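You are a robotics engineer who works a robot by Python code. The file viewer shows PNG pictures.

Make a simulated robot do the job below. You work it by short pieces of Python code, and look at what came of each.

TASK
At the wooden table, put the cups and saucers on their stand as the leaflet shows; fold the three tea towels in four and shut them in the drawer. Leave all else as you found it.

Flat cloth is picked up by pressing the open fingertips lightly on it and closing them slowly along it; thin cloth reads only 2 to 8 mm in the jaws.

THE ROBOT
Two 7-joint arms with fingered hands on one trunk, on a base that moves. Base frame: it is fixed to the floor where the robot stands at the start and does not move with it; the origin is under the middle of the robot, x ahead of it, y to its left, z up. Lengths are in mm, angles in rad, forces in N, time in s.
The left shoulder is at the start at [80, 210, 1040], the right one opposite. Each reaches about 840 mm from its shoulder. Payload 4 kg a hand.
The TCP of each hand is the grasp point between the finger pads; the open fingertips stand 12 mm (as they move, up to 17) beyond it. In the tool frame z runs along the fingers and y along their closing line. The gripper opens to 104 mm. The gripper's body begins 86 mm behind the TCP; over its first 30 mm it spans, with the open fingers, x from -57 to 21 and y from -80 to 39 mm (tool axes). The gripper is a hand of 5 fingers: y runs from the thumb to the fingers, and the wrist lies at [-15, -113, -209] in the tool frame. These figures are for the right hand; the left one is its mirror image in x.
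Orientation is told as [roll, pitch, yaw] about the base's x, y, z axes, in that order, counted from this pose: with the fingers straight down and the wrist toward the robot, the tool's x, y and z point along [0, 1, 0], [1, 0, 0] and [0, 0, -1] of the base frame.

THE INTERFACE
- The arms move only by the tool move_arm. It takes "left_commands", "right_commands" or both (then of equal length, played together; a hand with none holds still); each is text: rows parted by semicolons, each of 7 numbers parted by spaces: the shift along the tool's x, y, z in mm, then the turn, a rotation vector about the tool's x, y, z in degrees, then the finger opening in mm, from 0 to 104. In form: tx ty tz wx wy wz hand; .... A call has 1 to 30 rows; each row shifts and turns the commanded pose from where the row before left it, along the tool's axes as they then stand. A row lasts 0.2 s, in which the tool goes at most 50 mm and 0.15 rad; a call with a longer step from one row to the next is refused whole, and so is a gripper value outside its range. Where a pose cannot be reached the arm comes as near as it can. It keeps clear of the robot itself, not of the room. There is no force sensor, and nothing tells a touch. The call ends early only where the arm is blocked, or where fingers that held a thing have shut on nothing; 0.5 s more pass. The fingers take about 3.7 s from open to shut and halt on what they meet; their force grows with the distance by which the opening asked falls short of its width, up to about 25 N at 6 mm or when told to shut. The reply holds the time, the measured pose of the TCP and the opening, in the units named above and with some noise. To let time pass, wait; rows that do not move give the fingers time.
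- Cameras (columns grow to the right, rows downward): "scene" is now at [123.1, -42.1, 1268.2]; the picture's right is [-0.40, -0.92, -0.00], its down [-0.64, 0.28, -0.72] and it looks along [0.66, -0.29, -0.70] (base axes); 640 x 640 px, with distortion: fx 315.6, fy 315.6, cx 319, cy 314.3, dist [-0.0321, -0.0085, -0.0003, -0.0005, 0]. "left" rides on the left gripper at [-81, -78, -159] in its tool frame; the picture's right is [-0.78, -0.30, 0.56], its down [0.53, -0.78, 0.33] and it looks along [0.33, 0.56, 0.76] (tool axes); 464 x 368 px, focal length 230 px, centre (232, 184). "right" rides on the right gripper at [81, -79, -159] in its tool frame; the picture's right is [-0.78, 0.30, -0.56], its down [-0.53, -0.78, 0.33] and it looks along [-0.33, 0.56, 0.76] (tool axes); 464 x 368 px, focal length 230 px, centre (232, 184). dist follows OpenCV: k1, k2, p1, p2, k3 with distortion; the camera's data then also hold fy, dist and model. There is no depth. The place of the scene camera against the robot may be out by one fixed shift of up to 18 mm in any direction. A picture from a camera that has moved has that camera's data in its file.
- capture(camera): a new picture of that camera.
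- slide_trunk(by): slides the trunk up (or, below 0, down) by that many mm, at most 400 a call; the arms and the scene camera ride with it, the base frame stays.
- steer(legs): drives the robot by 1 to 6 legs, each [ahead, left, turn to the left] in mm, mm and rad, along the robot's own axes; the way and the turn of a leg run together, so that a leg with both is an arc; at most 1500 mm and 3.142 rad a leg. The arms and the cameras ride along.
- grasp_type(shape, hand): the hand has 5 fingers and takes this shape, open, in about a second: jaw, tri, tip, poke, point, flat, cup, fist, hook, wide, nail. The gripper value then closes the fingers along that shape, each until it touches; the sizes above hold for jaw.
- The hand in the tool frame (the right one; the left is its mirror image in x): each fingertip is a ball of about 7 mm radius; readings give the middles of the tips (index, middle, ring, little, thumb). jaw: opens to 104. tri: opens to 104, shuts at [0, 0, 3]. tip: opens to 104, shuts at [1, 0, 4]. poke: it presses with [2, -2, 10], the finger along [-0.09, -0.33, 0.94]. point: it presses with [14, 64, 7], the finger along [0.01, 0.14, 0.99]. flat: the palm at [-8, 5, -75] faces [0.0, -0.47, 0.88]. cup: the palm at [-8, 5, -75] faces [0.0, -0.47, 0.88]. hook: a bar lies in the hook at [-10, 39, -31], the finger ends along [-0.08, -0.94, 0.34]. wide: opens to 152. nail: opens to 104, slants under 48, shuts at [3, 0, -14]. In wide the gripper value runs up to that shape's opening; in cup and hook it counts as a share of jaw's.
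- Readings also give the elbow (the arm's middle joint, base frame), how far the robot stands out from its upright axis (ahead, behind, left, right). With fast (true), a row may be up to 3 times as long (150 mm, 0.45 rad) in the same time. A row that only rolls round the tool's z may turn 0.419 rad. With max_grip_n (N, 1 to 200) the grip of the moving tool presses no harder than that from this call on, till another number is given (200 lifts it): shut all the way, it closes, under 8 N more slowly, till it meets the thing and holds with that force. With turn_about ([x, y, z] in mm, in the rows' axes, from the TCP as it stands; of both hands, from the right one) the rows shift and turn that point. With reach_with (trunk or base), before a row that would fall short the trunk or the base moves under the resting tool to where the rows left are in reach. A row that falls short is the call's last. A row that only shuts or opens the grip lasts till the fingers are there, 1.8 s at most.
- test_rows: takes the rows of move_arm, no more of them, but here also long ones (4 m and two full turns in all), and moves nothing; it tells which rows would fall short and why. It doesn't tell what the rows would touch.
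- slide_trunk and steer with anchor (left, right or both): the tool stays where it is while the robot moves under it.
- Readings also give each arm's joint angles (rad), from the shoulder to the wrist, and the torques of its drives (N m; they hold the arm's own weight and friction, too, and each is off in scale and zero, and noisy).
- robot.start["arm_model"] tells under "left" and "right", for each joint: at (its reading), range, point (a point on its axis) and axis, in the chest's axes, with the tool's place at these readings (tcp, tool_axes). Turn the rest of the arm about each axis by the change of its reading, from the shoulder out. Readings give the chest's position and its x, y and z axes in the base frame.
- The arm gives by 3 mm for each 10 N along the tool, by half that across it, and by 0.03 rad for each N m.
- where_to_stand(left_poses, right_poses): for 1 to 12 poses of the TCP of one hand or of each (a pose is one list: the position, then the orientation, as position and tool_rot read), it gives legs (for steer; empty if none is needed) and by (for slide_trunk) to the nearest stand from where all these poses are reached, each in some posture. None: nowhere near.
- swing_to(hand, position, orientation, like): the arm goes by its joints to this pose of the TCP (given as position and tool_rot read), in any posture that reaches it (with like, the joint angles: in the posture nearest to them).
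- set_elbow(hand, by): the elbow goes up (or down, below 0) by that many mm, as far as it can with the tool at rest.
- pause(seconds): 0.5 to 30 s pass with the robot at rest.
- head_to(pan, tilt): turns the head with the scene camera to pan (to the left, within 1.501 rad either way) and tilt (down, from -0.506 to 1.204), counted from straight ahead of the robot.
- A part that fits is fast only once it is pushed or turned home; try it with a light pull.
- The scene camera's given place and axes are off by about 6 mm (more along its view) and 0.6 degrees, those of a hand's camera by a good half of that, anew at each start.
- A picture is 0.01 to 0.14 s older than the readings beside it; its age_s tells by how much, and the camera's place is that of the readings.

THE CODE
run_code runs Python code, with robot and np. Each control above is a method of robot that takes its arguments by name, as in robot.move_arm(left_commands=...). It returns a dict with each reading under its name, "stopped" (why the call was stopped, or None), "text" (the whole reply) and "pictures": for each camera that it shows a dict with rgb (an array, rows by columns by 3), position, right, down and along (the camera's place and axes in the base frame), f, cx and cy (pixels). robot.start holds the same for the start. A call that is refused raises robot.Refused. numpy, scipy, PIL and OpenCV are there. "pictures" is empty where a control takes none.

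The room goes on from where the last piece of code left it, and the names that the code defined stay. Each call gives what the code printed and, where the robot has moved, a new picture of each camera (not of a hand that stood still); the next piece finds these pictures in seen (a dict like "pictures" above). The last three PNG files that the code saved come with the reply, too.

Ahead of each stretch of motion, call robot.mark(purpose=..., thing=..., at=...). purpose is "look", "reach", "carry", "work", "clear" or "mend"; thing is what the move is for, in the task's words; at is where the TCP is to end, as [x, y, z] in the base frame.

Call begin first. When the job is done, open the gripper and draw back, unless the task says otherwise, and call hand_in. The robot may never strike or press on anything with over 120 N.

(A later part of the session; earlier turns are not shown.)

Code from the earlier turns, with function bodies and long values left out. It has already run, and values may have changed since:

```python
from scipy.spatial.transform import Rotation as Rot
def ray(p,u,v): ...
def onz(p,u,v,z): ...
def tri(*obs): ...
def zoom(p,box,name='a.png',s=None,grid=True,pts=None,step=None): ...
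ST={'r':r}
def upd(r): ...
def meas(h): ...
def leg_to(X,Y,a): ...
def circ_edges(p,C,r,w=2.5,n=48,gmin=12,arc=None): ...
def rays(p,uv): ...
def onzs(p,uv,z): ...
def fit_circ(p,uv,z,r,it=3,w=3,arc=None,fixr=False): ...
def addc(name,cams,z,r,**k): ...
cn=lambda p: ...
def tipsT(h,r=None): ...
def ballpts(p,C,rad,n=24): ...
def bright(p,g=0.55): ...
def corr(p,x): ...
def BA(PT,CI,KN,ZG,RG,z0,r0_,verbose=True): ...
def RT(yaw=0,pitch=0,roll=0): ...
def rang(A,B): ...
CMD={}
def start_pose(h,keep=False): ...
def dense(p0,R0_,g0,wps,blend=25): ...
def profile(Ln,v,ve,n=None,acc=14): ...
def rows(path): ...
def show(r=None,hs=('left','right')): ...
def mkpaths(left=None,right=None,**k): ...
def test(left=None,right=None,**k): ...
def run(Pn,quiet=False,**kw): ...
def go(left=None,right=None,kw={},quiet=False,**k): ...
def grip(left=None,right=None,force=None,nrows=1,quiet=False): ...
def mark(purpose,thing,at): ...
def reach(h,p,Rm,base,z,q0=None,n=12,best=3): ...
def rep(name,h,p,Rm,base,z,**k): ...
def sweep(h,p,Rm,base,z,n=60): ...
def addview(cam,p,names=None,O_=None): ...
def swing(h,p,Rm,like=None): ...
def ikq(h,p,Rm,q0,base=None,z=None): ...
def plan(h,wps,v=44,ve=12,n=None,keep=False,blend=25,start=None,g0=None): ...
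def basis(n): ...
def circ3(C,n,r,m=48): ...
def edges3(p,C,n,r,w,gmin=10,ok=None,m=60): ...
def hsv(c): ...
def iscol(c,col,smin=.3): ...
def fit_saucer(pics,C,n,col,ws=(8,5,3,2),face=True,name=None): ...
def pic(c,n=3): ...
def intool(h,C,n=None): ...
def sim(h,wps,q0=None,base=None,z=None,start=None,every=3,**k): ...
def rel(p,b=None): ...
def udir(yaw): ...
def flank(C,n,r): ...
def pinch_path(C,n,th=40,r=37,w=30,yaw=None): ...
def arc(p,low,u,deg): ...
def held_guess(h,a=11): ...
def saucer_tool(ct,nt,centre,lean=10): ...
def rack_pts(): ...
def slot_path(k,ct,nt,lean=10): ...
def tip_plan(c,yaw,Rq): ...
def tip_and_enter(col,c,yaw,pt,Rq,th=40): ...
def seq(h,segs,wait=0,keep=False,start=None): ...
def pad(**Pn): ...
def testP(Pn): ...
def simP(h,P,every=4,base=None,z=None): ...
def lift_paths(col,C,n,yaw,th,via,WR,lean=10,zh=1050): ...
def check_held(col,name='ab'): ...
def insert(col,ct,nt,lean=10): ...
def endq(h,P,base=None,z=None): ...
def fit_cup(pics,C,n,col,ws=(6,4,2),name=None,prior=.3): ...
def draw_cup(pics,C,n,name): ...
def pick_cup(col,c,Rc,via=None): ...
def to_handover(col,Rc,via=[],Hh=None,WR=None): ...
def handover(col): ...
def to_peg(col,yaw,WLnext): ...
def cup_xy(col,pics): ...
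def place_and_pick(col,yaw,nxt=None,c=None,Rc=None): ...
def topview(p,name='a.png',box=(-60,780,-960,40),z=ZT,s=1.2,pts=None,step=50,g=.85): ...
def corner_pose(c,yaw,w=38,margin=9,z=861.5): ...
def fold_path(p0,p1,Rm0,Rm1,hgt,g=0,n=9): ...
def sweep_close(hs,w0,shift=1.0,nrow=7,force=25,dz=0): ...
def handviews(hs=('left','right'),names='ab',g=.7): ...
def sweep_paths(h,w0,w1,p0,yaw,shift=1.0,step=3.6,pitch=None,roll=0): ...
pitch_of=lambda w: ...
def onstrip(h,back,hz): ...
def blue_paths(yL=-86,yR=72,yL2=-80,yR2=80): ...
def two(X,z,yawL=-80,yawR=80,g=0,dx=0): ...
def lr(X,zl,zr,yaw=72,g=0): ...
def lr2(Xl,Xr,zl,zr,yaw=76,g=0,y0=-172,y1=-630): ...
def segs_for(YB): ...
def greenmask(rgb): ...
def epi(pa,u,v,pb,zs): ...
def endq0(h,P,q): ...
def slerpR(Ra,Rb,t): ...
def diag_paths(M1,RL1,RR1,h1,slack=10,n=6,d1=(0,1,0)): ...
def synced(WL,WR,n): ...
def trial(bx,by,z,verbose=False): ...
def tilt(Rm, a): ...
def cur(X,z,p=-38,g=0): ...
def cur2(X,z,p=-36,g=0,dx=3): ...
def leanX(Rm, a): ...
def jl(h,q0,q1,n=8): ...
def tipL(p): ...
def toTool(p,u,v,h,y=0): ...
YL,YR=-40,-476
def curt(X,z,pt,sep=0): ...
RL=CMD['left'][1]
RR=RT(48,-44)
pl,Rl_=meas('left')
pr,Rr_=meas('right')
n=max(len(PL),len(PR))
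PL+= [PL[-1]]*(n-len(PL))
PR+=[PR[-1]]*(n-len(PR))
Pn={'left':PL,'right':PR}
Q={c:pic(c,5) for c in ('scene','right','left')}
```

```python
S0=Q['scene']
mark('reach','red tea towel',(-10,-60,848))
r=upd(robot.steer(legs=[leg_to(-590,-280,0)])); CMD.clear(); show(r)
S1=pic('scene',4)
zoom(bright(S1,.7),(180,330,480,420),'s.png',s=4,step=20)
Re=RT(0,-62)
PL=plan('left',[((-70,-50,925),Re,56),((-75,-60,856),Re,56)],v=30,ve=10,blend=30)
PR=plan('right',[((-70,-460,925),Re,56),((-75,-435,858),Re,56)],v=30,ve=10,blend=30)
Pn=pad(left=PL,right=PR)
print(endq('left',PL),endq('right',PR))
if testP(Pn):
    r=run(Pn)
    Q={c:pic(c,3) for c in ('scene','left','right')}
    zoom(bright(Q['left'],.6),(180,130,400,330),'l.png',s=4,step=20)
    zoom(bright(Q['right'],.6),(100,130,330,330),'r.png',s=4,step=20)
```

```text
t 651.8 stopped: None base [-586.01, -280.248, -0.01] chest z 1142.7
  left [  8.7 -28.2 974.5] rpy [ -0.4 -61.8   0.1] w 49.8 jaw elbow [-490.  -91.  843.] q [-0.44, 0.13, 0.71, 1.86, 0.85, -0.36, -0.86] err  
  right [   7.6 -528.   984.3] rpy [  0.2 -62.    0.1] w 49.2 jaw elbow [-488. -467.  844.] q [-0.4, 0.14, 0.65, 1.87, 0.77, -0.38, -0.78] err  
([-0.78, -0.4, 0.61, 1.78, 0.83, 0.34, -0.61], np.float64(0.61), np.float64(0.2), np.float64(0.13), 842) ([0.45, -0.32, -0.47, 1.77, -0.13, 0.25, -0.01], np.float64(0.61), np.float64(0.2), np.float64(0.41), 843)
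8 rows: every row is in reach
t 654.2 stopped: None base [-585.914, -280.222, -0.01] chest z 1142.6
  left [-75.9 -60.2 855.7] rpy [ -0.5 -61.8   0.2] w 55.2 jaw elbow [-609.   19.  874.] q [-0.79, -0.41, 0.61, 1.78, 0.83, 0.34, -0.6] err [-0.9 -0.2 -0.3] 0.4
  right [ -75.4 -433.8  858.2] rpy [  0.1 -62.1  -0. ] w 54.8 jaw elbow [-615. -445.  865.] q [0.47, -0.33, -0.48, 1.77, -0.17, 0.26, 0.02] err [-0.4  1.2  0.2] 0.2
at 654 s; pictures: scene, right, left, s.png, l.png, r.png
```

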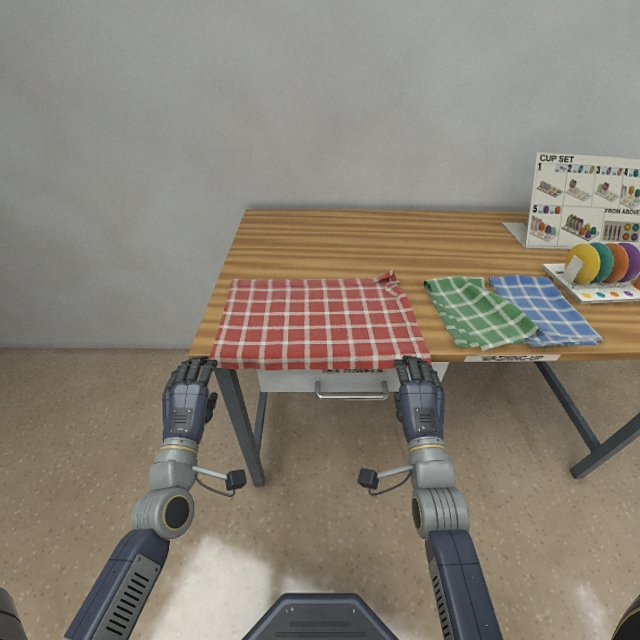

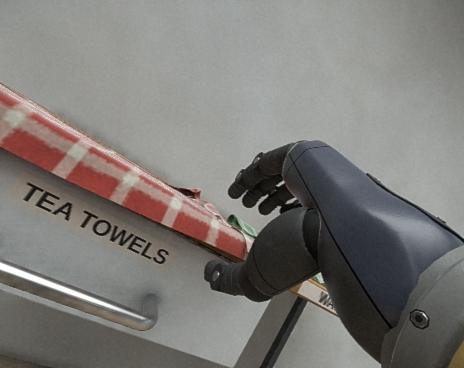

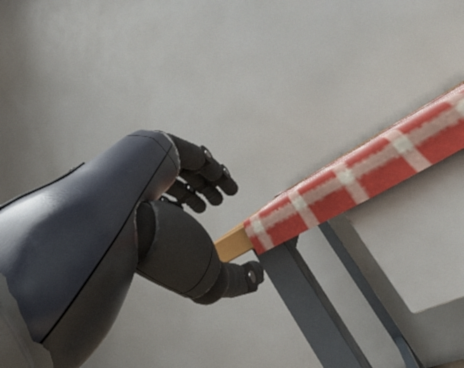

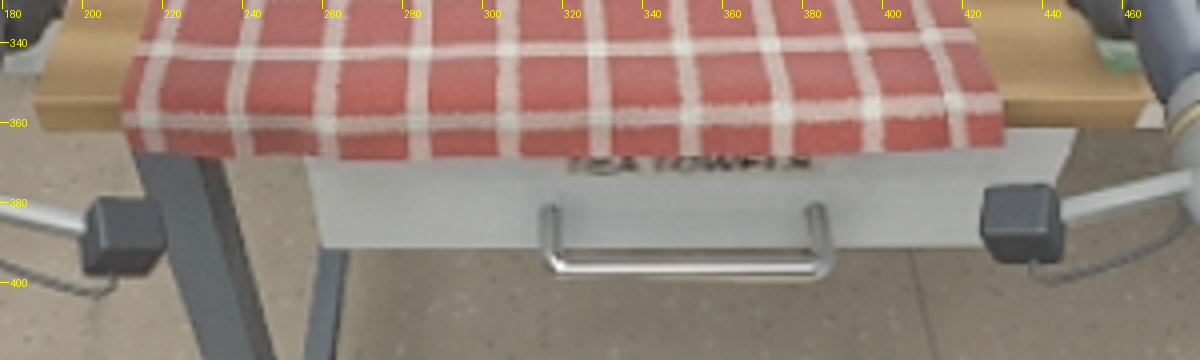

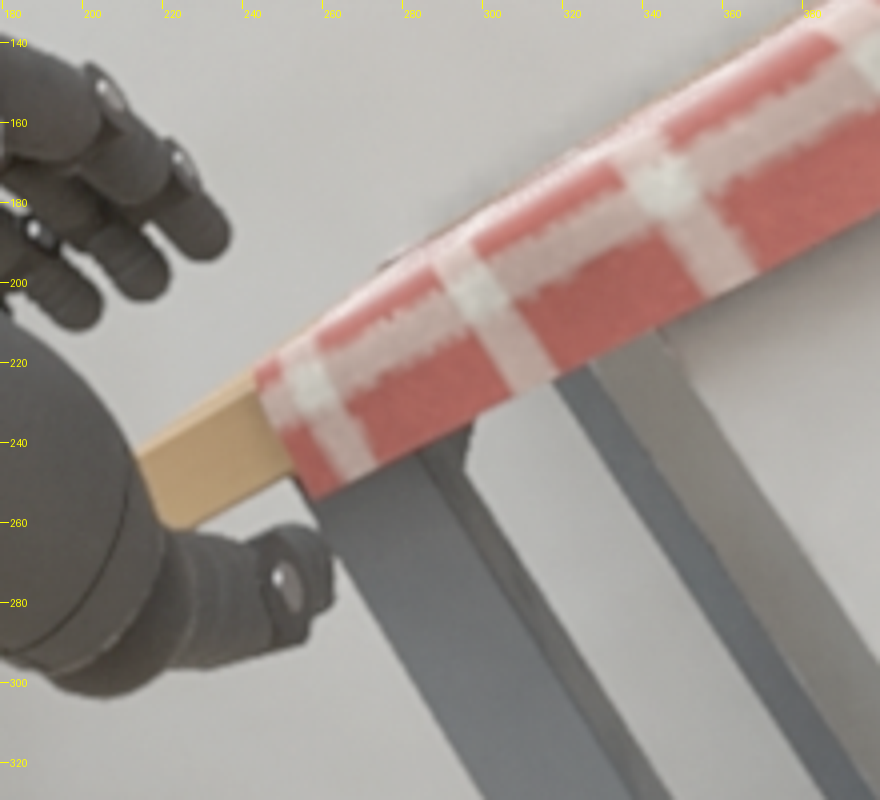

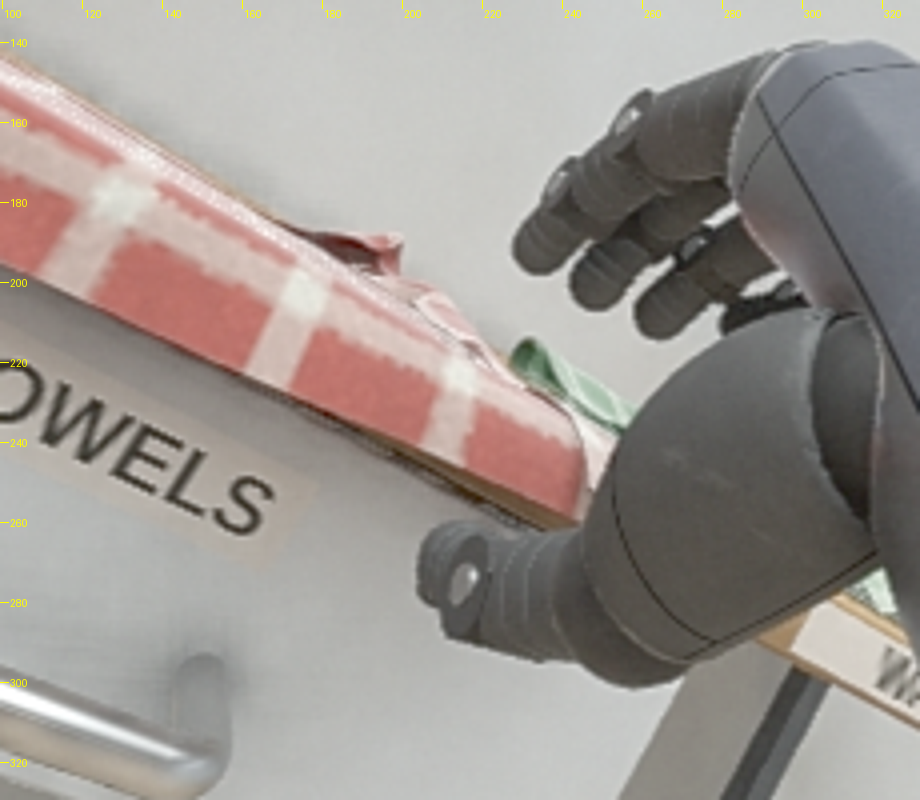

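```python
S,L_,R_=Q['scene'],Q['left'],Q['right']
zoom(bright(S,.7),(185,340,305,385),'s.png',s=10,step=10)
zoom(bright(S1,.7),(340,335,450,380),'s2.png',s=10,step=10)
print('corner D',tri((L_,258,254),(S1,212.5,367.5)))
print('stripe1 end',tri((L_,269,249),(S1,218.5,368)),'stripe2 end',tri((L_,313,226.5),(S1,240.5,368.7)),'stripe3',tri((L_,364,200),(S1,262,369)))
print('cross1',tri((L_,257,226),(S1,216.5,359)),'cross2',tri((L_,299,203),(S1,238.8,360)))
print('R stripe8 end',tri((R_,167,225),(S1,374,368)),'stripe9 end',tri((R_,210,243),(S1,396.5,367.5)),'cross9',tri((R_,214,224),(S1,397,357)))
print('table corner',[onz(S,u,v,851.5).round() for u,v in [(188.5,354),(200,354),(440,355),(460,355)]])
print('leg',tri((L_,282,296),(S,222,390)))
```

```text
corner D (array([-12.6, -39.1, 816.4]), [0.6, 0.6])
stripe1 end (array([-13.4, -52.6, 815.9]), [0.6, 0.6]) stripe2 end (array([ -14.7, -101.9,  815.4]), [0.4, 0.4]) stripe3 (array([ -15.5, -150.4,  815.5]), [0.2, 0.2])
cross1 (array([ -8.8, -52.7, 841.2]), [0.3, 0.3]) cross2 (array([ -10.6, -102. ,  840.3]), [0.1, 0.1])
R stripe8 end (array([ -20.8, -398.4,  825.5]), [1.4, 1.4]) stripe9 end (array([ -24. , -446.1,  830.8]), [1.0, 1.0]) cross9 (array([  -8.9, -445.8,  848.6]), [0.0, 0.0])
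table corner [array([ -4.,   8., 852.]), array([ -4., -17., 852.]), array([  -6., -541.,  852.]), array([  -7., -585.,  852.])]
leg (array([-52. , -58.5, 785.3]), [4.3, 4.3])
at 654 s; pictures: s.png, s2.png
```

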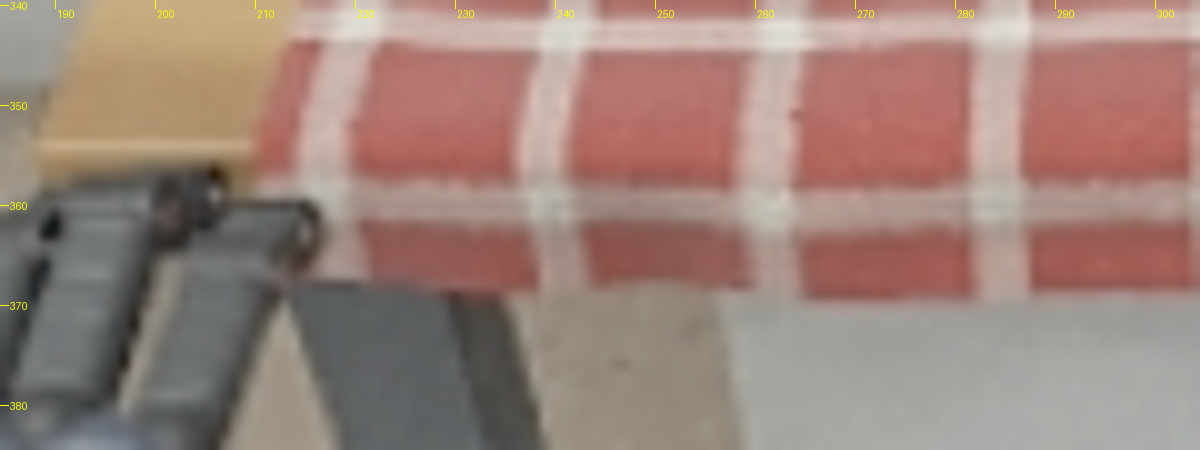

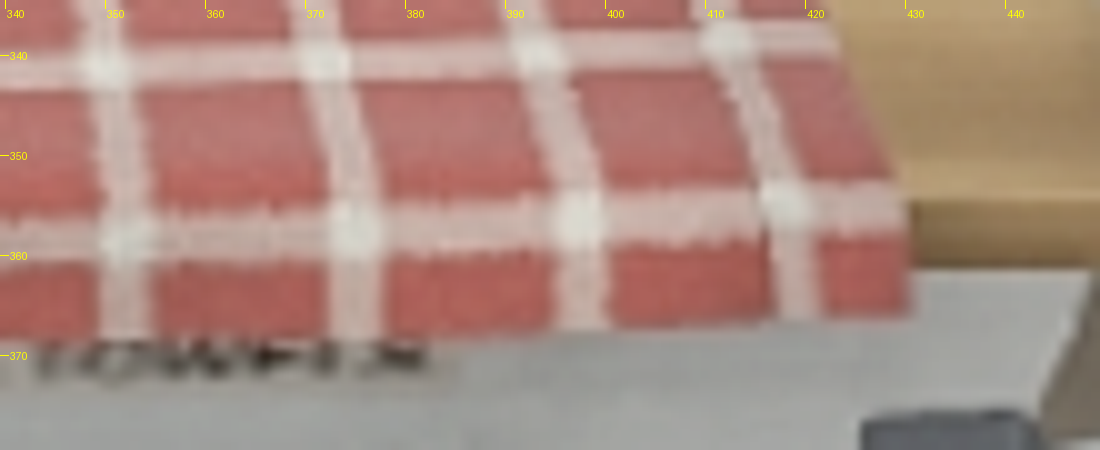

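```python
zoom(bright(S,.7),(200,350,290,500),'s.png',s=6,step=10)
# vertical edge of the leg: plane through camera and image line
def vline(p,a,b):
    o,d1=ray(p,*a); _,d2=ray(p,*b); n=np.cross(d1,d2); n/=np.linalg.norm(n); return o,n
o1,n1=vline(L_,(258,256),(300,329)); o2,n2=vline(S,(214,370),(248,478))
for z in (800,):
    A=np.array([n1[:2],n2[:2]]); b=np.array([n1@o1-n1[2]*z,n2@o2-n2[2]*z]); print('leg left-front edge',np.linalg.solve(A,b))
print(onz(S,250,485,0).round())
# table front face: lower edge seen by left cam, assuming X
for u,v in [(228,261),(250,249)]:
    o,d=ray(L_,u,v); print('lower edge',[(o+d*(X-o[0])/d[0]).round(1).tolist() for X in (-5,)])
for u,v in [(215,243),(240,227)]:
    o,d=ray(L_,u,v); print('upper edge',[(o+d*(X-o[0])/d[0]).round(1).tolist() for X in (-5,)])
print(tipsT('left').round(1),ST['r']['left_fingertips'],ST['r']['right_fingertips'])
```

```text
leg left-front edge [ 36.7 -16.3]
[32. -0.  0.]
lower edge [[-5.0, 0.4, 823.5]]
lower edge [[-5.0, -30.3, 823.5]]
upper edge [[-5.0, 3.1, 848.1]]
upper edge [[-5.0, -33.7, 849.1]]
[[-56.4 -66.1 884.9]
 [-55.8 -49.4 885.4]
 [-57.5 -32.4 887.2]
 [-68.3 -18.4 894.9]
 [-90.2 -61.  823.8]] [[-5.9, 34.9, 3.4], [10.8, 35.7, 3.6], [27.8, 36.5, 1.2], [41.7, 38.2, -12.0], [-0.7, -34.9, 2.5]] [[5.8, 35.2, 4.2], [-10.1, 35.8, 5.1], [-27.6, 35.0, -0.1], [-42.9, 37.0, -12.0], [-0.5, -36.0, 2.9]]
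at 654 s; pictures: s.png
```

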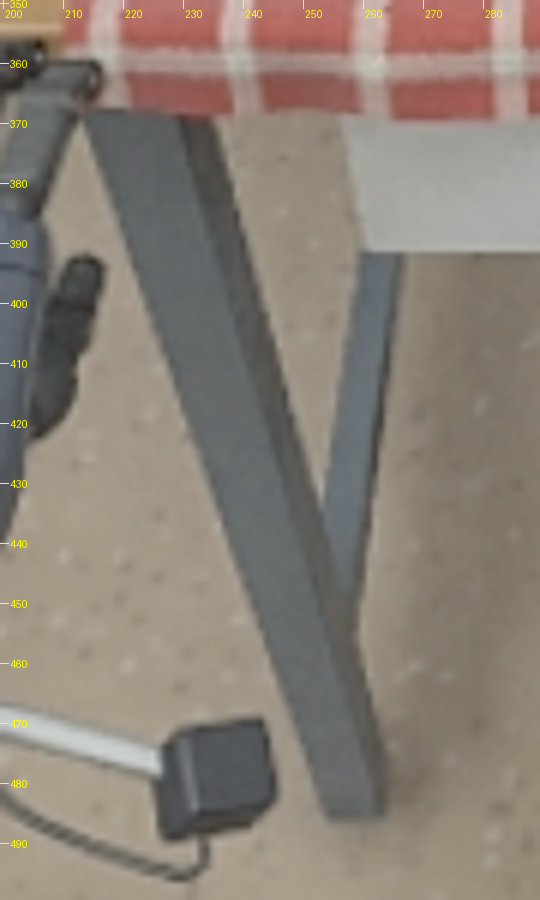

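```python
def thumb2tcp(T,Rm,w): return np.array(T,float)-Rm@np.array([0,-(w/2+7.3),2.6])
Re=RT(0,-72)
TL=[(-62,812),(-40,804),(-18,802.5),(-2,802.5),(3,804.5),(2,809),(-6,811.5),(-14,818),(-18,830),(-21,843),(-22,849)]
TRr=[(-72,820),(-56,816),(-42,814),(-30,814),(-20,814),(-16,816),(-15,820),(-15,827),(-15,835),(-15,843),(-15,849)]
def scoop(h,T,Y):
    P=[(*CMD[h],None)]
    for i,(x,z) in enumerate(T):
        Rm=slerpR(CMD[h][1],Re,min(1,(i+1)/3)); P.append((thumb2tcp((x,Y,z),Rm,56),Rm,56))
    return P
Pn={'left':scoop('left',TL,-58),'right':scoop('right',TRr,-433)}
print(endq('left',Pn['left']),endq('right',Pn['right']))
if testP(Pn):
    mark('reach','red tea towel',Pn['left'][-1][0])
    r=run(Pn); print(tipsT('left').round(1),tipsT('right').round(1))
    Q={c:pic(c,3) for c in ('left','right')}
    zoom(bright(Q['left'],.6),(190,160,350,320),'l.png',s=5,step=20)
    zoom(bright(Q['right'],.6),(130,160,290,320),'r.png',s=5,step=20)
```

```text
([-1.21, -0.21, 1.11, 1.56, 0.4, 0.44, -0.23], np.float64(0.16), np.float64(0.2), np.float64(0.28), 847) ([0.68, -0.04, -0.81, 1.52, 0.25, 0.43, -0.29], np.float64(0.88), np.float64(0.1), np.float64(0.11), 844)
11 rows: every row is in reach
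t 656.8 stopped: None base [-585.914, -280.222, -0.01] chest z 1142.6
  left [-14.2 -57.4 883.8] rpy [  0.5 -71.8  -0.3] w 55.2 jaw elbow [-549.  -12.  851.] q [-1.18, -0.2, 1.08, 1.57, 0.4, 0.44, -0.23] err [-0.6  0.6  0.4] 0.3
  right [  -7.2 -432.7  884.2] rpy [ -0.3 -72.    0.4] w 54.8 jaw elbow [-542. -482.  844.] q [0.65, -0.06, -0.77, 1.54, 0.22, 0.42, -0.27] err [-0.6  0.3  0.8] 0.2
[[ -0.1 -63.4 915.9]
 [  0.3 -46.7 916.6]
 [ -1.8 -29.7 918.2]
 [-13.8 -15.9 924. ]
 [-22.7 -58.1 849.9]] [[   7.7 -426.8  916.4]
 [   8.8 -442.7  916.7]
 [   3.6 -460.2  917.6]
 [  -7.1 -475.6  923.2]
 [ -15.5 -433.3  849.1]]
at 657 s; pictures: scene, right, left, l.png, r.png
```

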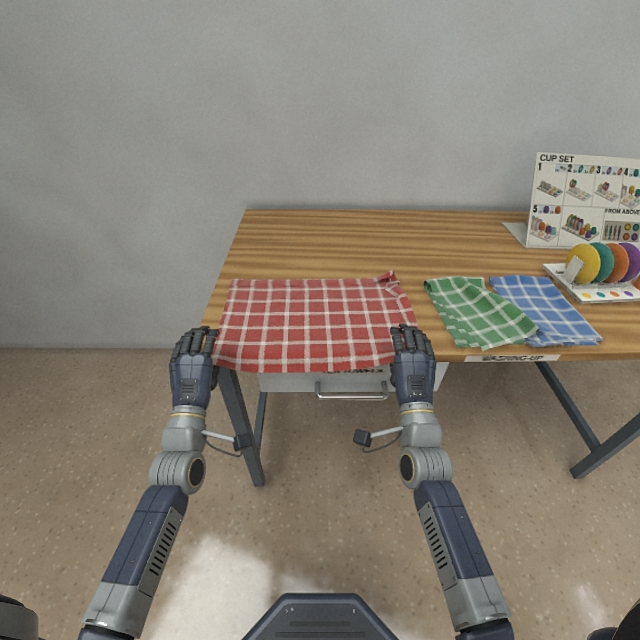

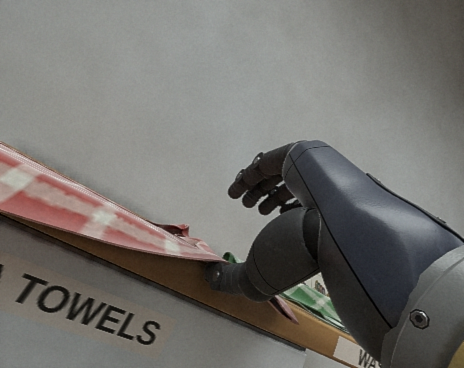

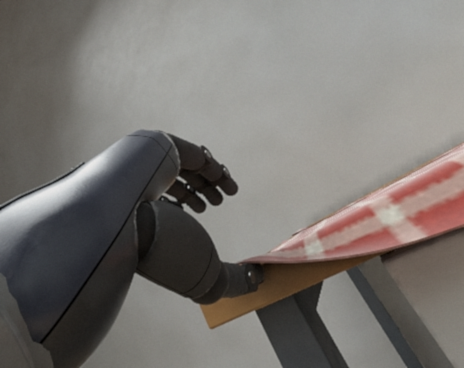

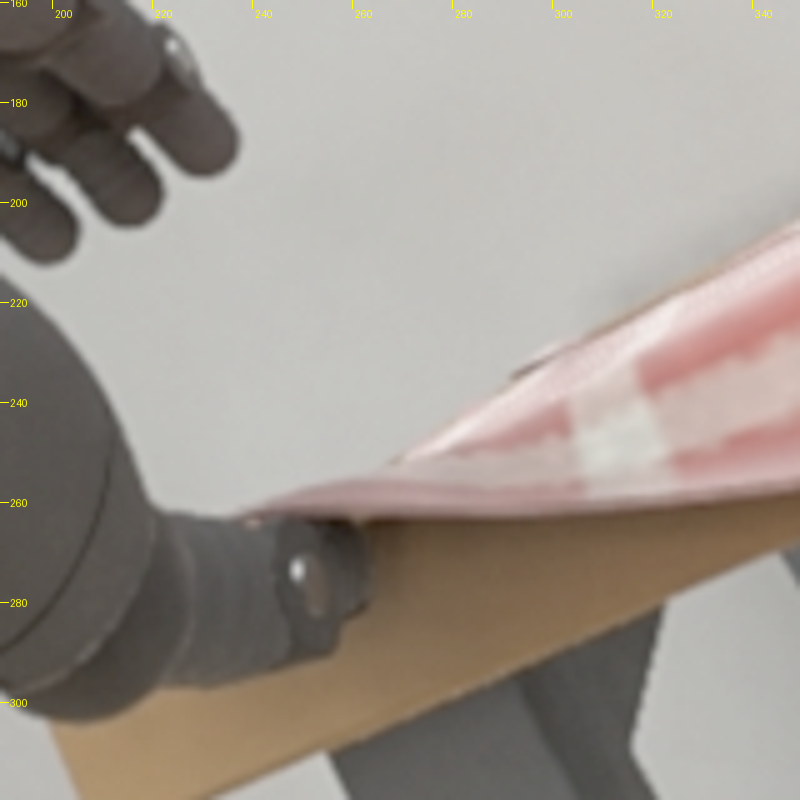

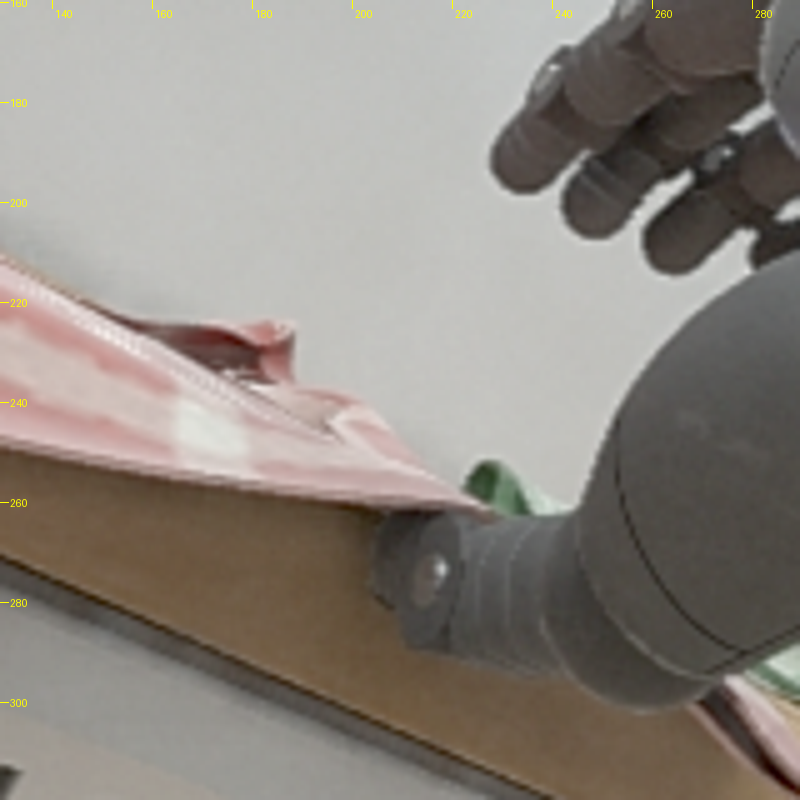

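```python
def closeonthumb(h,T0,T1,Rm,w0=56,n=10):
    P=[(*CMD[h],None)]
    for i in range(1,n+1):
        t=i/n; w=w0*(1-t); wl=min(w0,w+4)   # the fingers lag a little
        P.append((thumb2tcp(np.array(T0)+(np.array(T1)-np.array(T0))*t,Rm,wl),Rm,w))
    P+=[(thumb2tcp(T1,Rm,0),Rm,0)]*2
    return P
Pn={'left':closeonthumb('left',(-22,-58,849),(-20,-58,857),Re),'right':closeonthumb('right',(-15,-433,849),(-13.5,-433,858),Re)}
r=run(Pn,max_grip_n=16,quiet=True); r=grip(left=0,right=0,force=16)
handviews()
```

```text
t 660.8 stopped: None base [-585.914, -280.222, -0.01] chest z 1142.6
  left [-21.4 -58.5 864.7] rpy [  0.5 -71.9  -0.3] w 0.0 jaw elbow [-553.   -6.  853.] q [-1.14, -0.23, 1.01, 1.52, 0.42, 0.51, -0.24] err [-1.2 -0.5 -0. ] 0.3
  right [ -13.9 -432.4  866.3] rpy [ -0.2 -72.    0.3] w 0.0 jaw elbow [-548. -477.  845.] q [0.64, -0.08, -0.74, 1.49, 0.14, 0.48, -0.21] err [-0.1  0.6  0.6] 0.1
   tips [[-9.0, 2.8, 3.9], [10.7, 2.5, 5.6], [27.9, -1.7, 0.1], [42.1, 1.7, -11.7], [1.6, -6.8, 3.4]]
   tips [[2.7, 5.6, 4.1], [-11.3, 3.3, 3.8], [-28.2, -0.3, 0.7], [-43.5, 1.7, -11.6], [-2.1, -6.7, 4.3]]
at 661 s; pictures: scene, right, left, a.png, b.png
```

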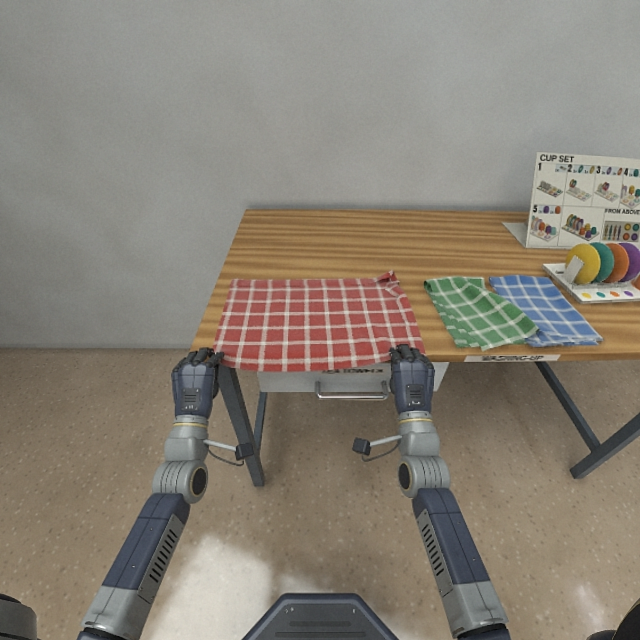

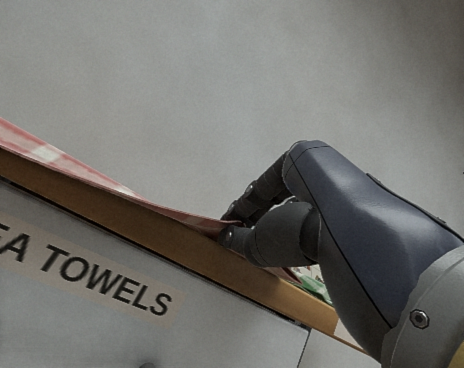

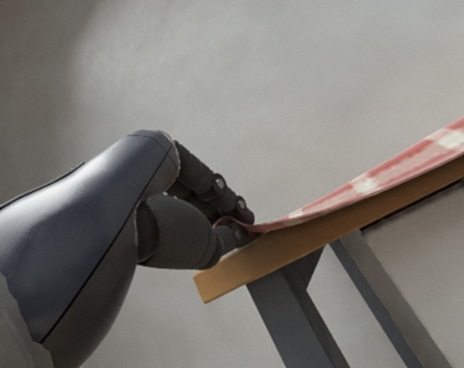

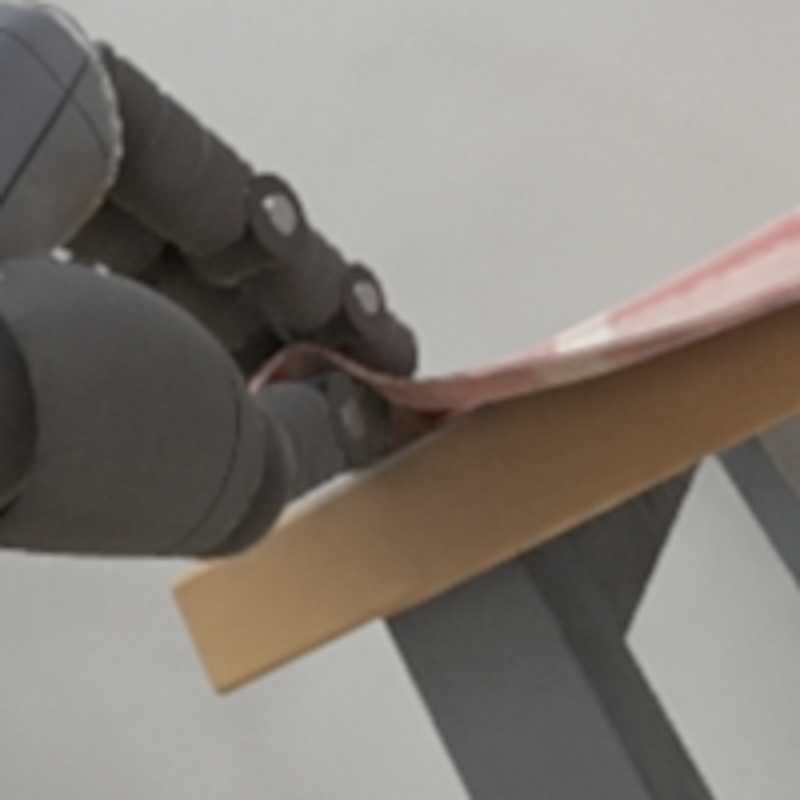

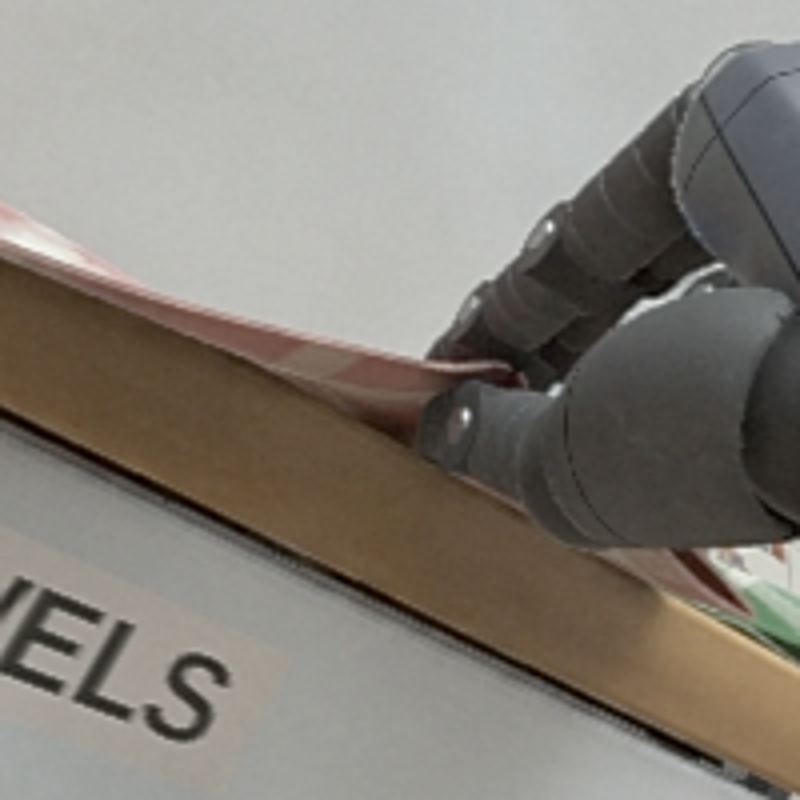

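```python
def rollX(Rm,a): return Rot.from_euler('x',a,degrees=True).as_matrix()@Rm
RRl=rollX(RT(12,-50),22)   # index side up, little finger side down
print(RRl[:,0].round(2))
Pn=mkpaths(left=[((-5,-58,905),RT(0,-58),0)],right=[((35,-408,1010),RRl,0)],v=30,ve=10)
print(endq('left',Pn['left']),endq('right',Pn['right']))
if testP(Pn):
    mark('mend','red tea towel',(35,-408,1010))
    r=run(Pn)
    Q={c:pic(c,3) for c in ('scene','left','right')}
    zoom(bright(Q['scene'],.7),(340,250,480,390),'s.png',s=7,step=20)
    zoom(bright(Q['right'],.55),(100,150,360,368),'r.png',s=4,step=20)
```

```text
[-0.2  0.9  0.4]
([-1.09, -0.06, 1.15, 1.78, 0.45, -0.11, -0.39], np.float64(0.74), np.float64(0.2), np.float64(0.1), 843) ([-0.04, 0.32, 0.02, 1.81, 0.38, -0.57, 0.05], np.float64(0.75), np.float64(0.3), np.float64(0.73), 843)
8 rows: every row is in reach
t 665.6 stopped: None base [-585.914, -280.222, -0.01] chest z 1142.9
  left [ -4.4 -57.9 905. ] rpy [ -0.3 -58.1  -0. ] w 0.0 jaw elbow [-534.  -50.  844.] q [-1.15, -0.07, 1.2, 1.78, 0.44, -0.1, -0.36] err [ 0.6  0.1 -0. ] 0.3
  right [  34.6 -408.6 1009.4] rpy [ 34.1 -49.7 -14.6] w 0.0 jaw elbow [-434. -443.  856.] q [-0.46, 0.35, 0.53, 1.83, 0.45, -0.62, -0.18] err [-0.4 -0.6 -0.6] 0.4
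at 666 s; pictures: scene, right, left, s.png, r.png
```

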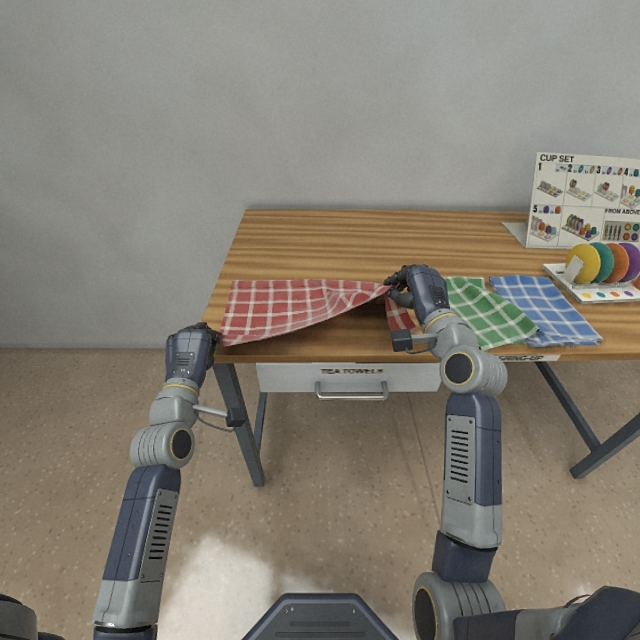

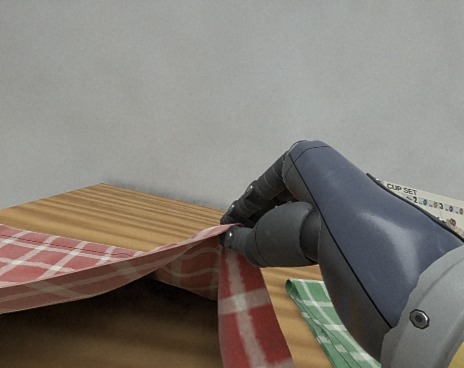

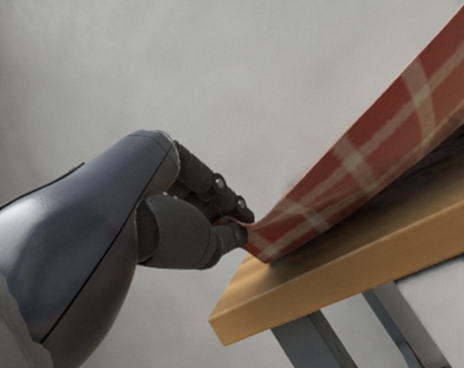

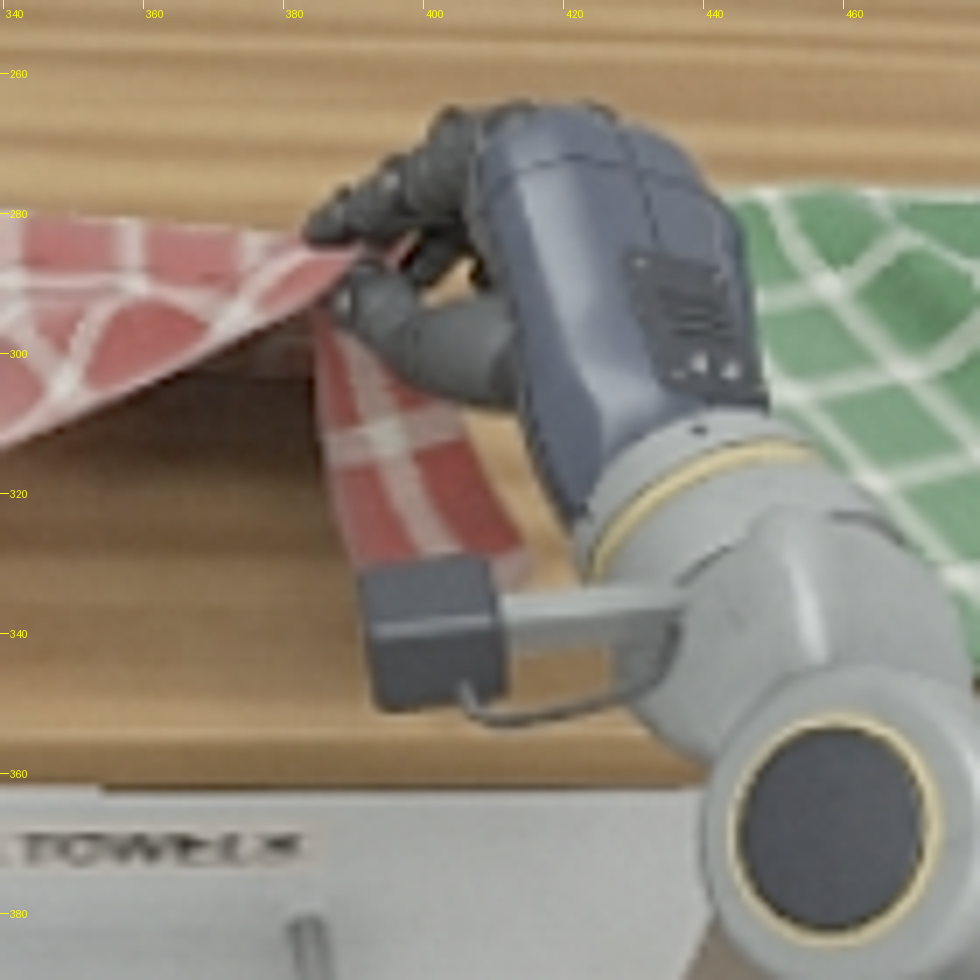

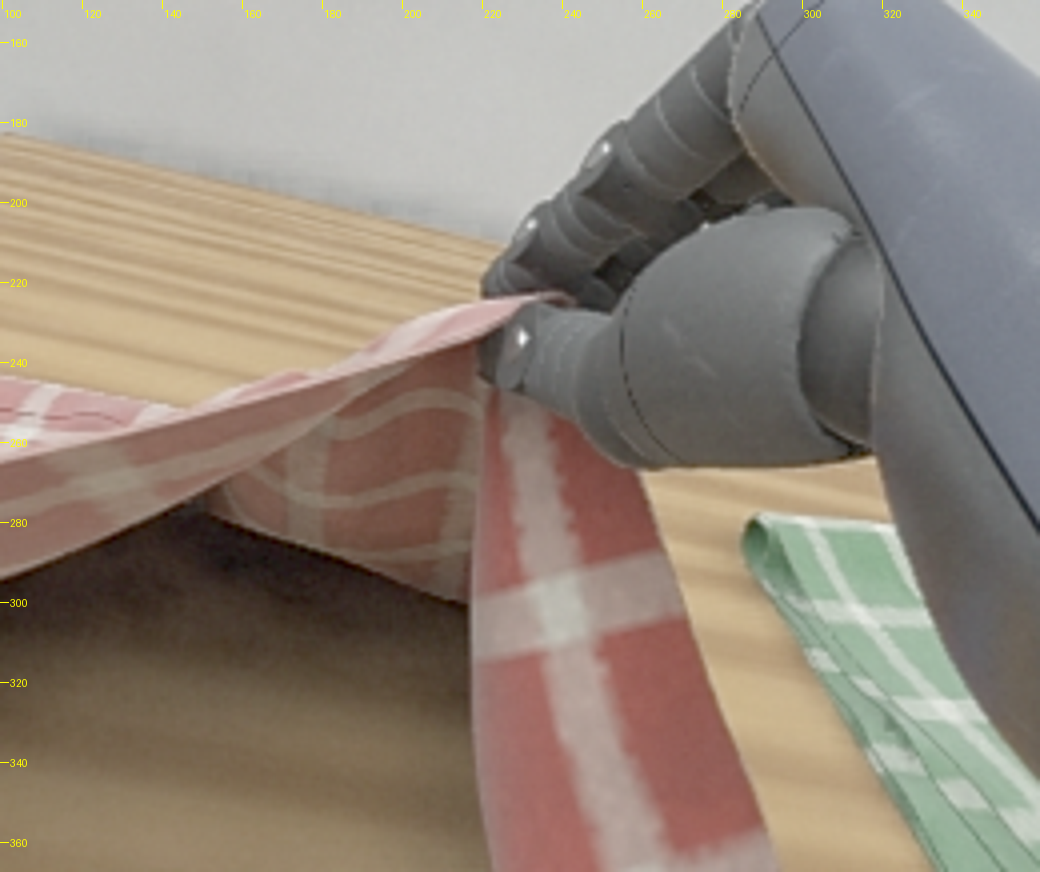

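```python
S,R_=Q['scene'],Q['right']
print('cross',tri((R_,239,301),(S,394,312.3)))
print('hem at stripe',tri((R_,217,307),(S,386.5,314)),'fold at stripe',tri((R_,268,295),(S,405.5,310)))
print('fold at edge stripe',tri((R_,291,361),(S,414,329)))
zoom(bright(Q['left'],.55),(300,0,464,220),'l.png',s=4,step=20)
```

```text
cross (array([   6.8, -423.5,  964.5]), [0.7, 0.7])
hem at stripe (array([  18.8, -411.9,  948.9]), [0.4, 0.4]) fold at stripe (array([  -2.9, -440.5,  978.9]), [0.3, 0.3])
fold at edge stripe (array([ -25.4, -457.3,  951.6]), [1.1, 1.1])
at 666 s; pictures: l.png
```

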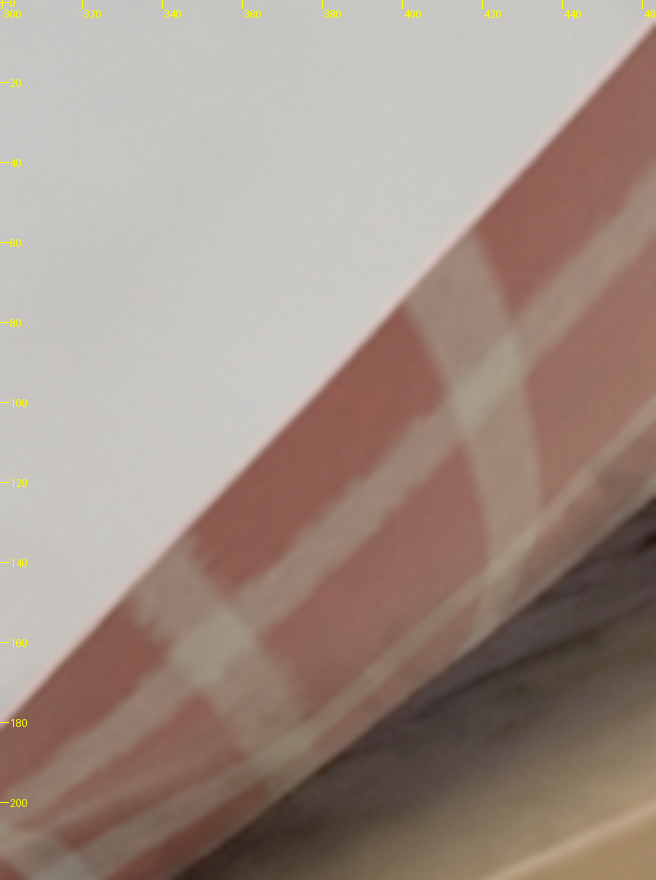

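```python
Ra=rollX(RT(15,-50),15); Rb=rollX(RT(25,-48),8)
PR=plan('right',[((-20,-422,975),RRl,0),((-42,-426,918),Ra,0),((-5,-392,900),Ra,0),((44,-348,888),Rb,0)],v=24,ve=9,blend=20)
PL=plan('left',[((-12,-58,905),RT(-8,-58),0),((-12,-58,902),RT(-15,-58),0),((0,-25,900),RT(-22,-58),0),((15,5,898),RT(-28,-58),0)],n=len(PR)-1,v=24,ve=9,blend=20)
# keep the left in step with the right
PL=[PL[0]]+[(np.array([-8+max(0,p[0][0]+5)*.45,-58+max(0,p[0][1]+405)*1.05,903.]),q[1],0) for p,q in zip(PR[1:],PL[1:])]
Pn={'left':PL,'right':PR}
print([round(float(np.linalg.norm(a[0]-b[0]))) for a,b in zip(PL,PR)])
print(endq('left',PL),endq('right',PR))
if testP(Pn):
    mark('mend','red tea towel',(44,-348,888))
    r=run(Pn)
    Q={c:pic(c,3) for c in ('scene','left','right')}
    zoom(bright(Q['scene'],.7),(300,260,460,400),'s.png',s=6,step=20)
```

```text
[368, 368, 369, 370, 370, 369, 364, 350, 348, 349, 350, 351, 351]
([-1.78, -1.1, 1.27, 1.39, 0.51, 0.52, 0.58], np.float64(0.05), np.float64(0.1), np.float64(0.45), 844) ([-0.43, 0.29, 0.44, 1.5, 1.04, -0.52, -1.0], np.float64(0.63), np.float64(0.1), np.float64(0.17), 843)
12 rows: every row is in reach
t 673.4 stopped: None base [-585.914, -280.222, -0.01] chest z 1143.6
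  left [ 14.    2.4 902.8] rpy [ -0.5 -57.9 -27.4] w 0.0 jaw elbow [-460.  205. 1029.] q [-1.8, -1.16, 1.21, 1.4, 0.67, 0.55, 0.48] err [-0.1  0.5 -0.2] 0.4
  right [  44.9 -348.   887.7] rpy [ 11.9 -50.5  15.8] w 0.0 jaw elbow [-450. -455.  851.] q [-0.41, 0.28, 0.43, 1.51, 1.03, -0.52, -0.97] err [ 0.9  0.  -0.3] 0.4
at 674 s; pictures: scene, right, left, s.png
```

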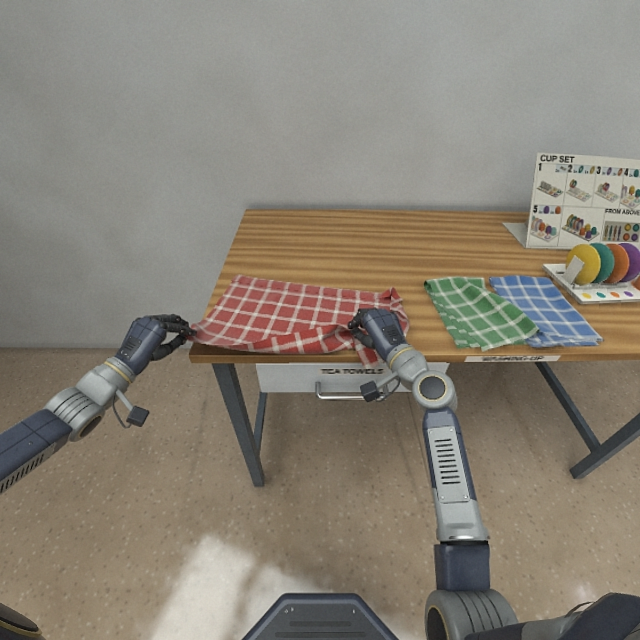

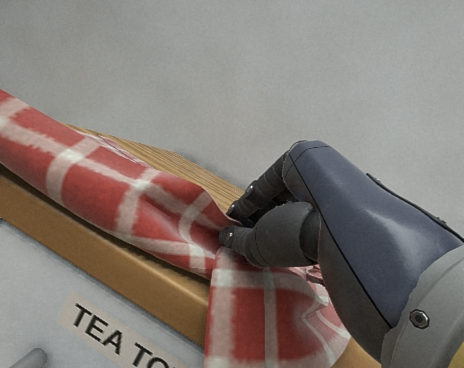

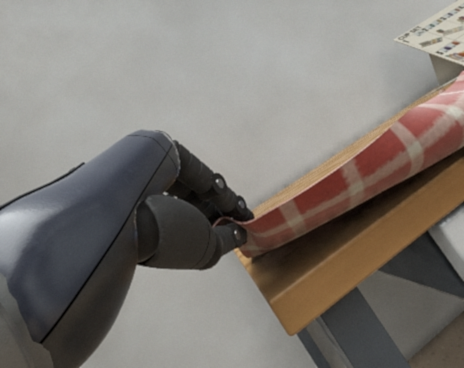

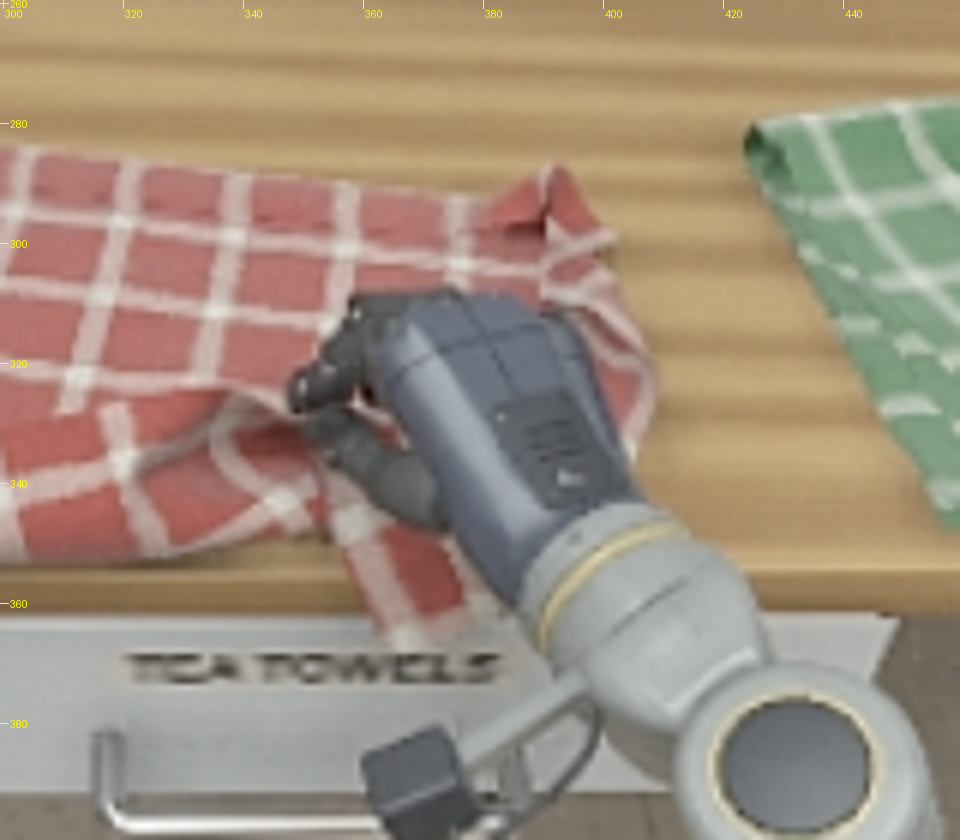

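```python
Q={c:pic(c,5) for c in ('scene','left','right')}
S,R_=Q['scene'],Q['right']
zoom(bright(R_,.6),(150,180,370,368),'r.png',s=5,step=20)
zoom(bright(S,.7),(335,315,405,385),'s.png',s=13,step=10)
print('cross',tri((R_,222,279),(S,358,346)),'2nd',tri((R_,269,281),(S,371,343)), 'end',tri((R_,217,362),(S,366,365)))
```

```text
cross (array([  13.7, -361.1,  860.3]), [0.2, 0.2]) 2nd (array([   4.7, -386.7,  879.6]), [0.2, 0.2]) end (array([ -15.2, -379.2,  830.4]), [0.4, 0.4])
at 679 s; pictures: r.png, s.png
```

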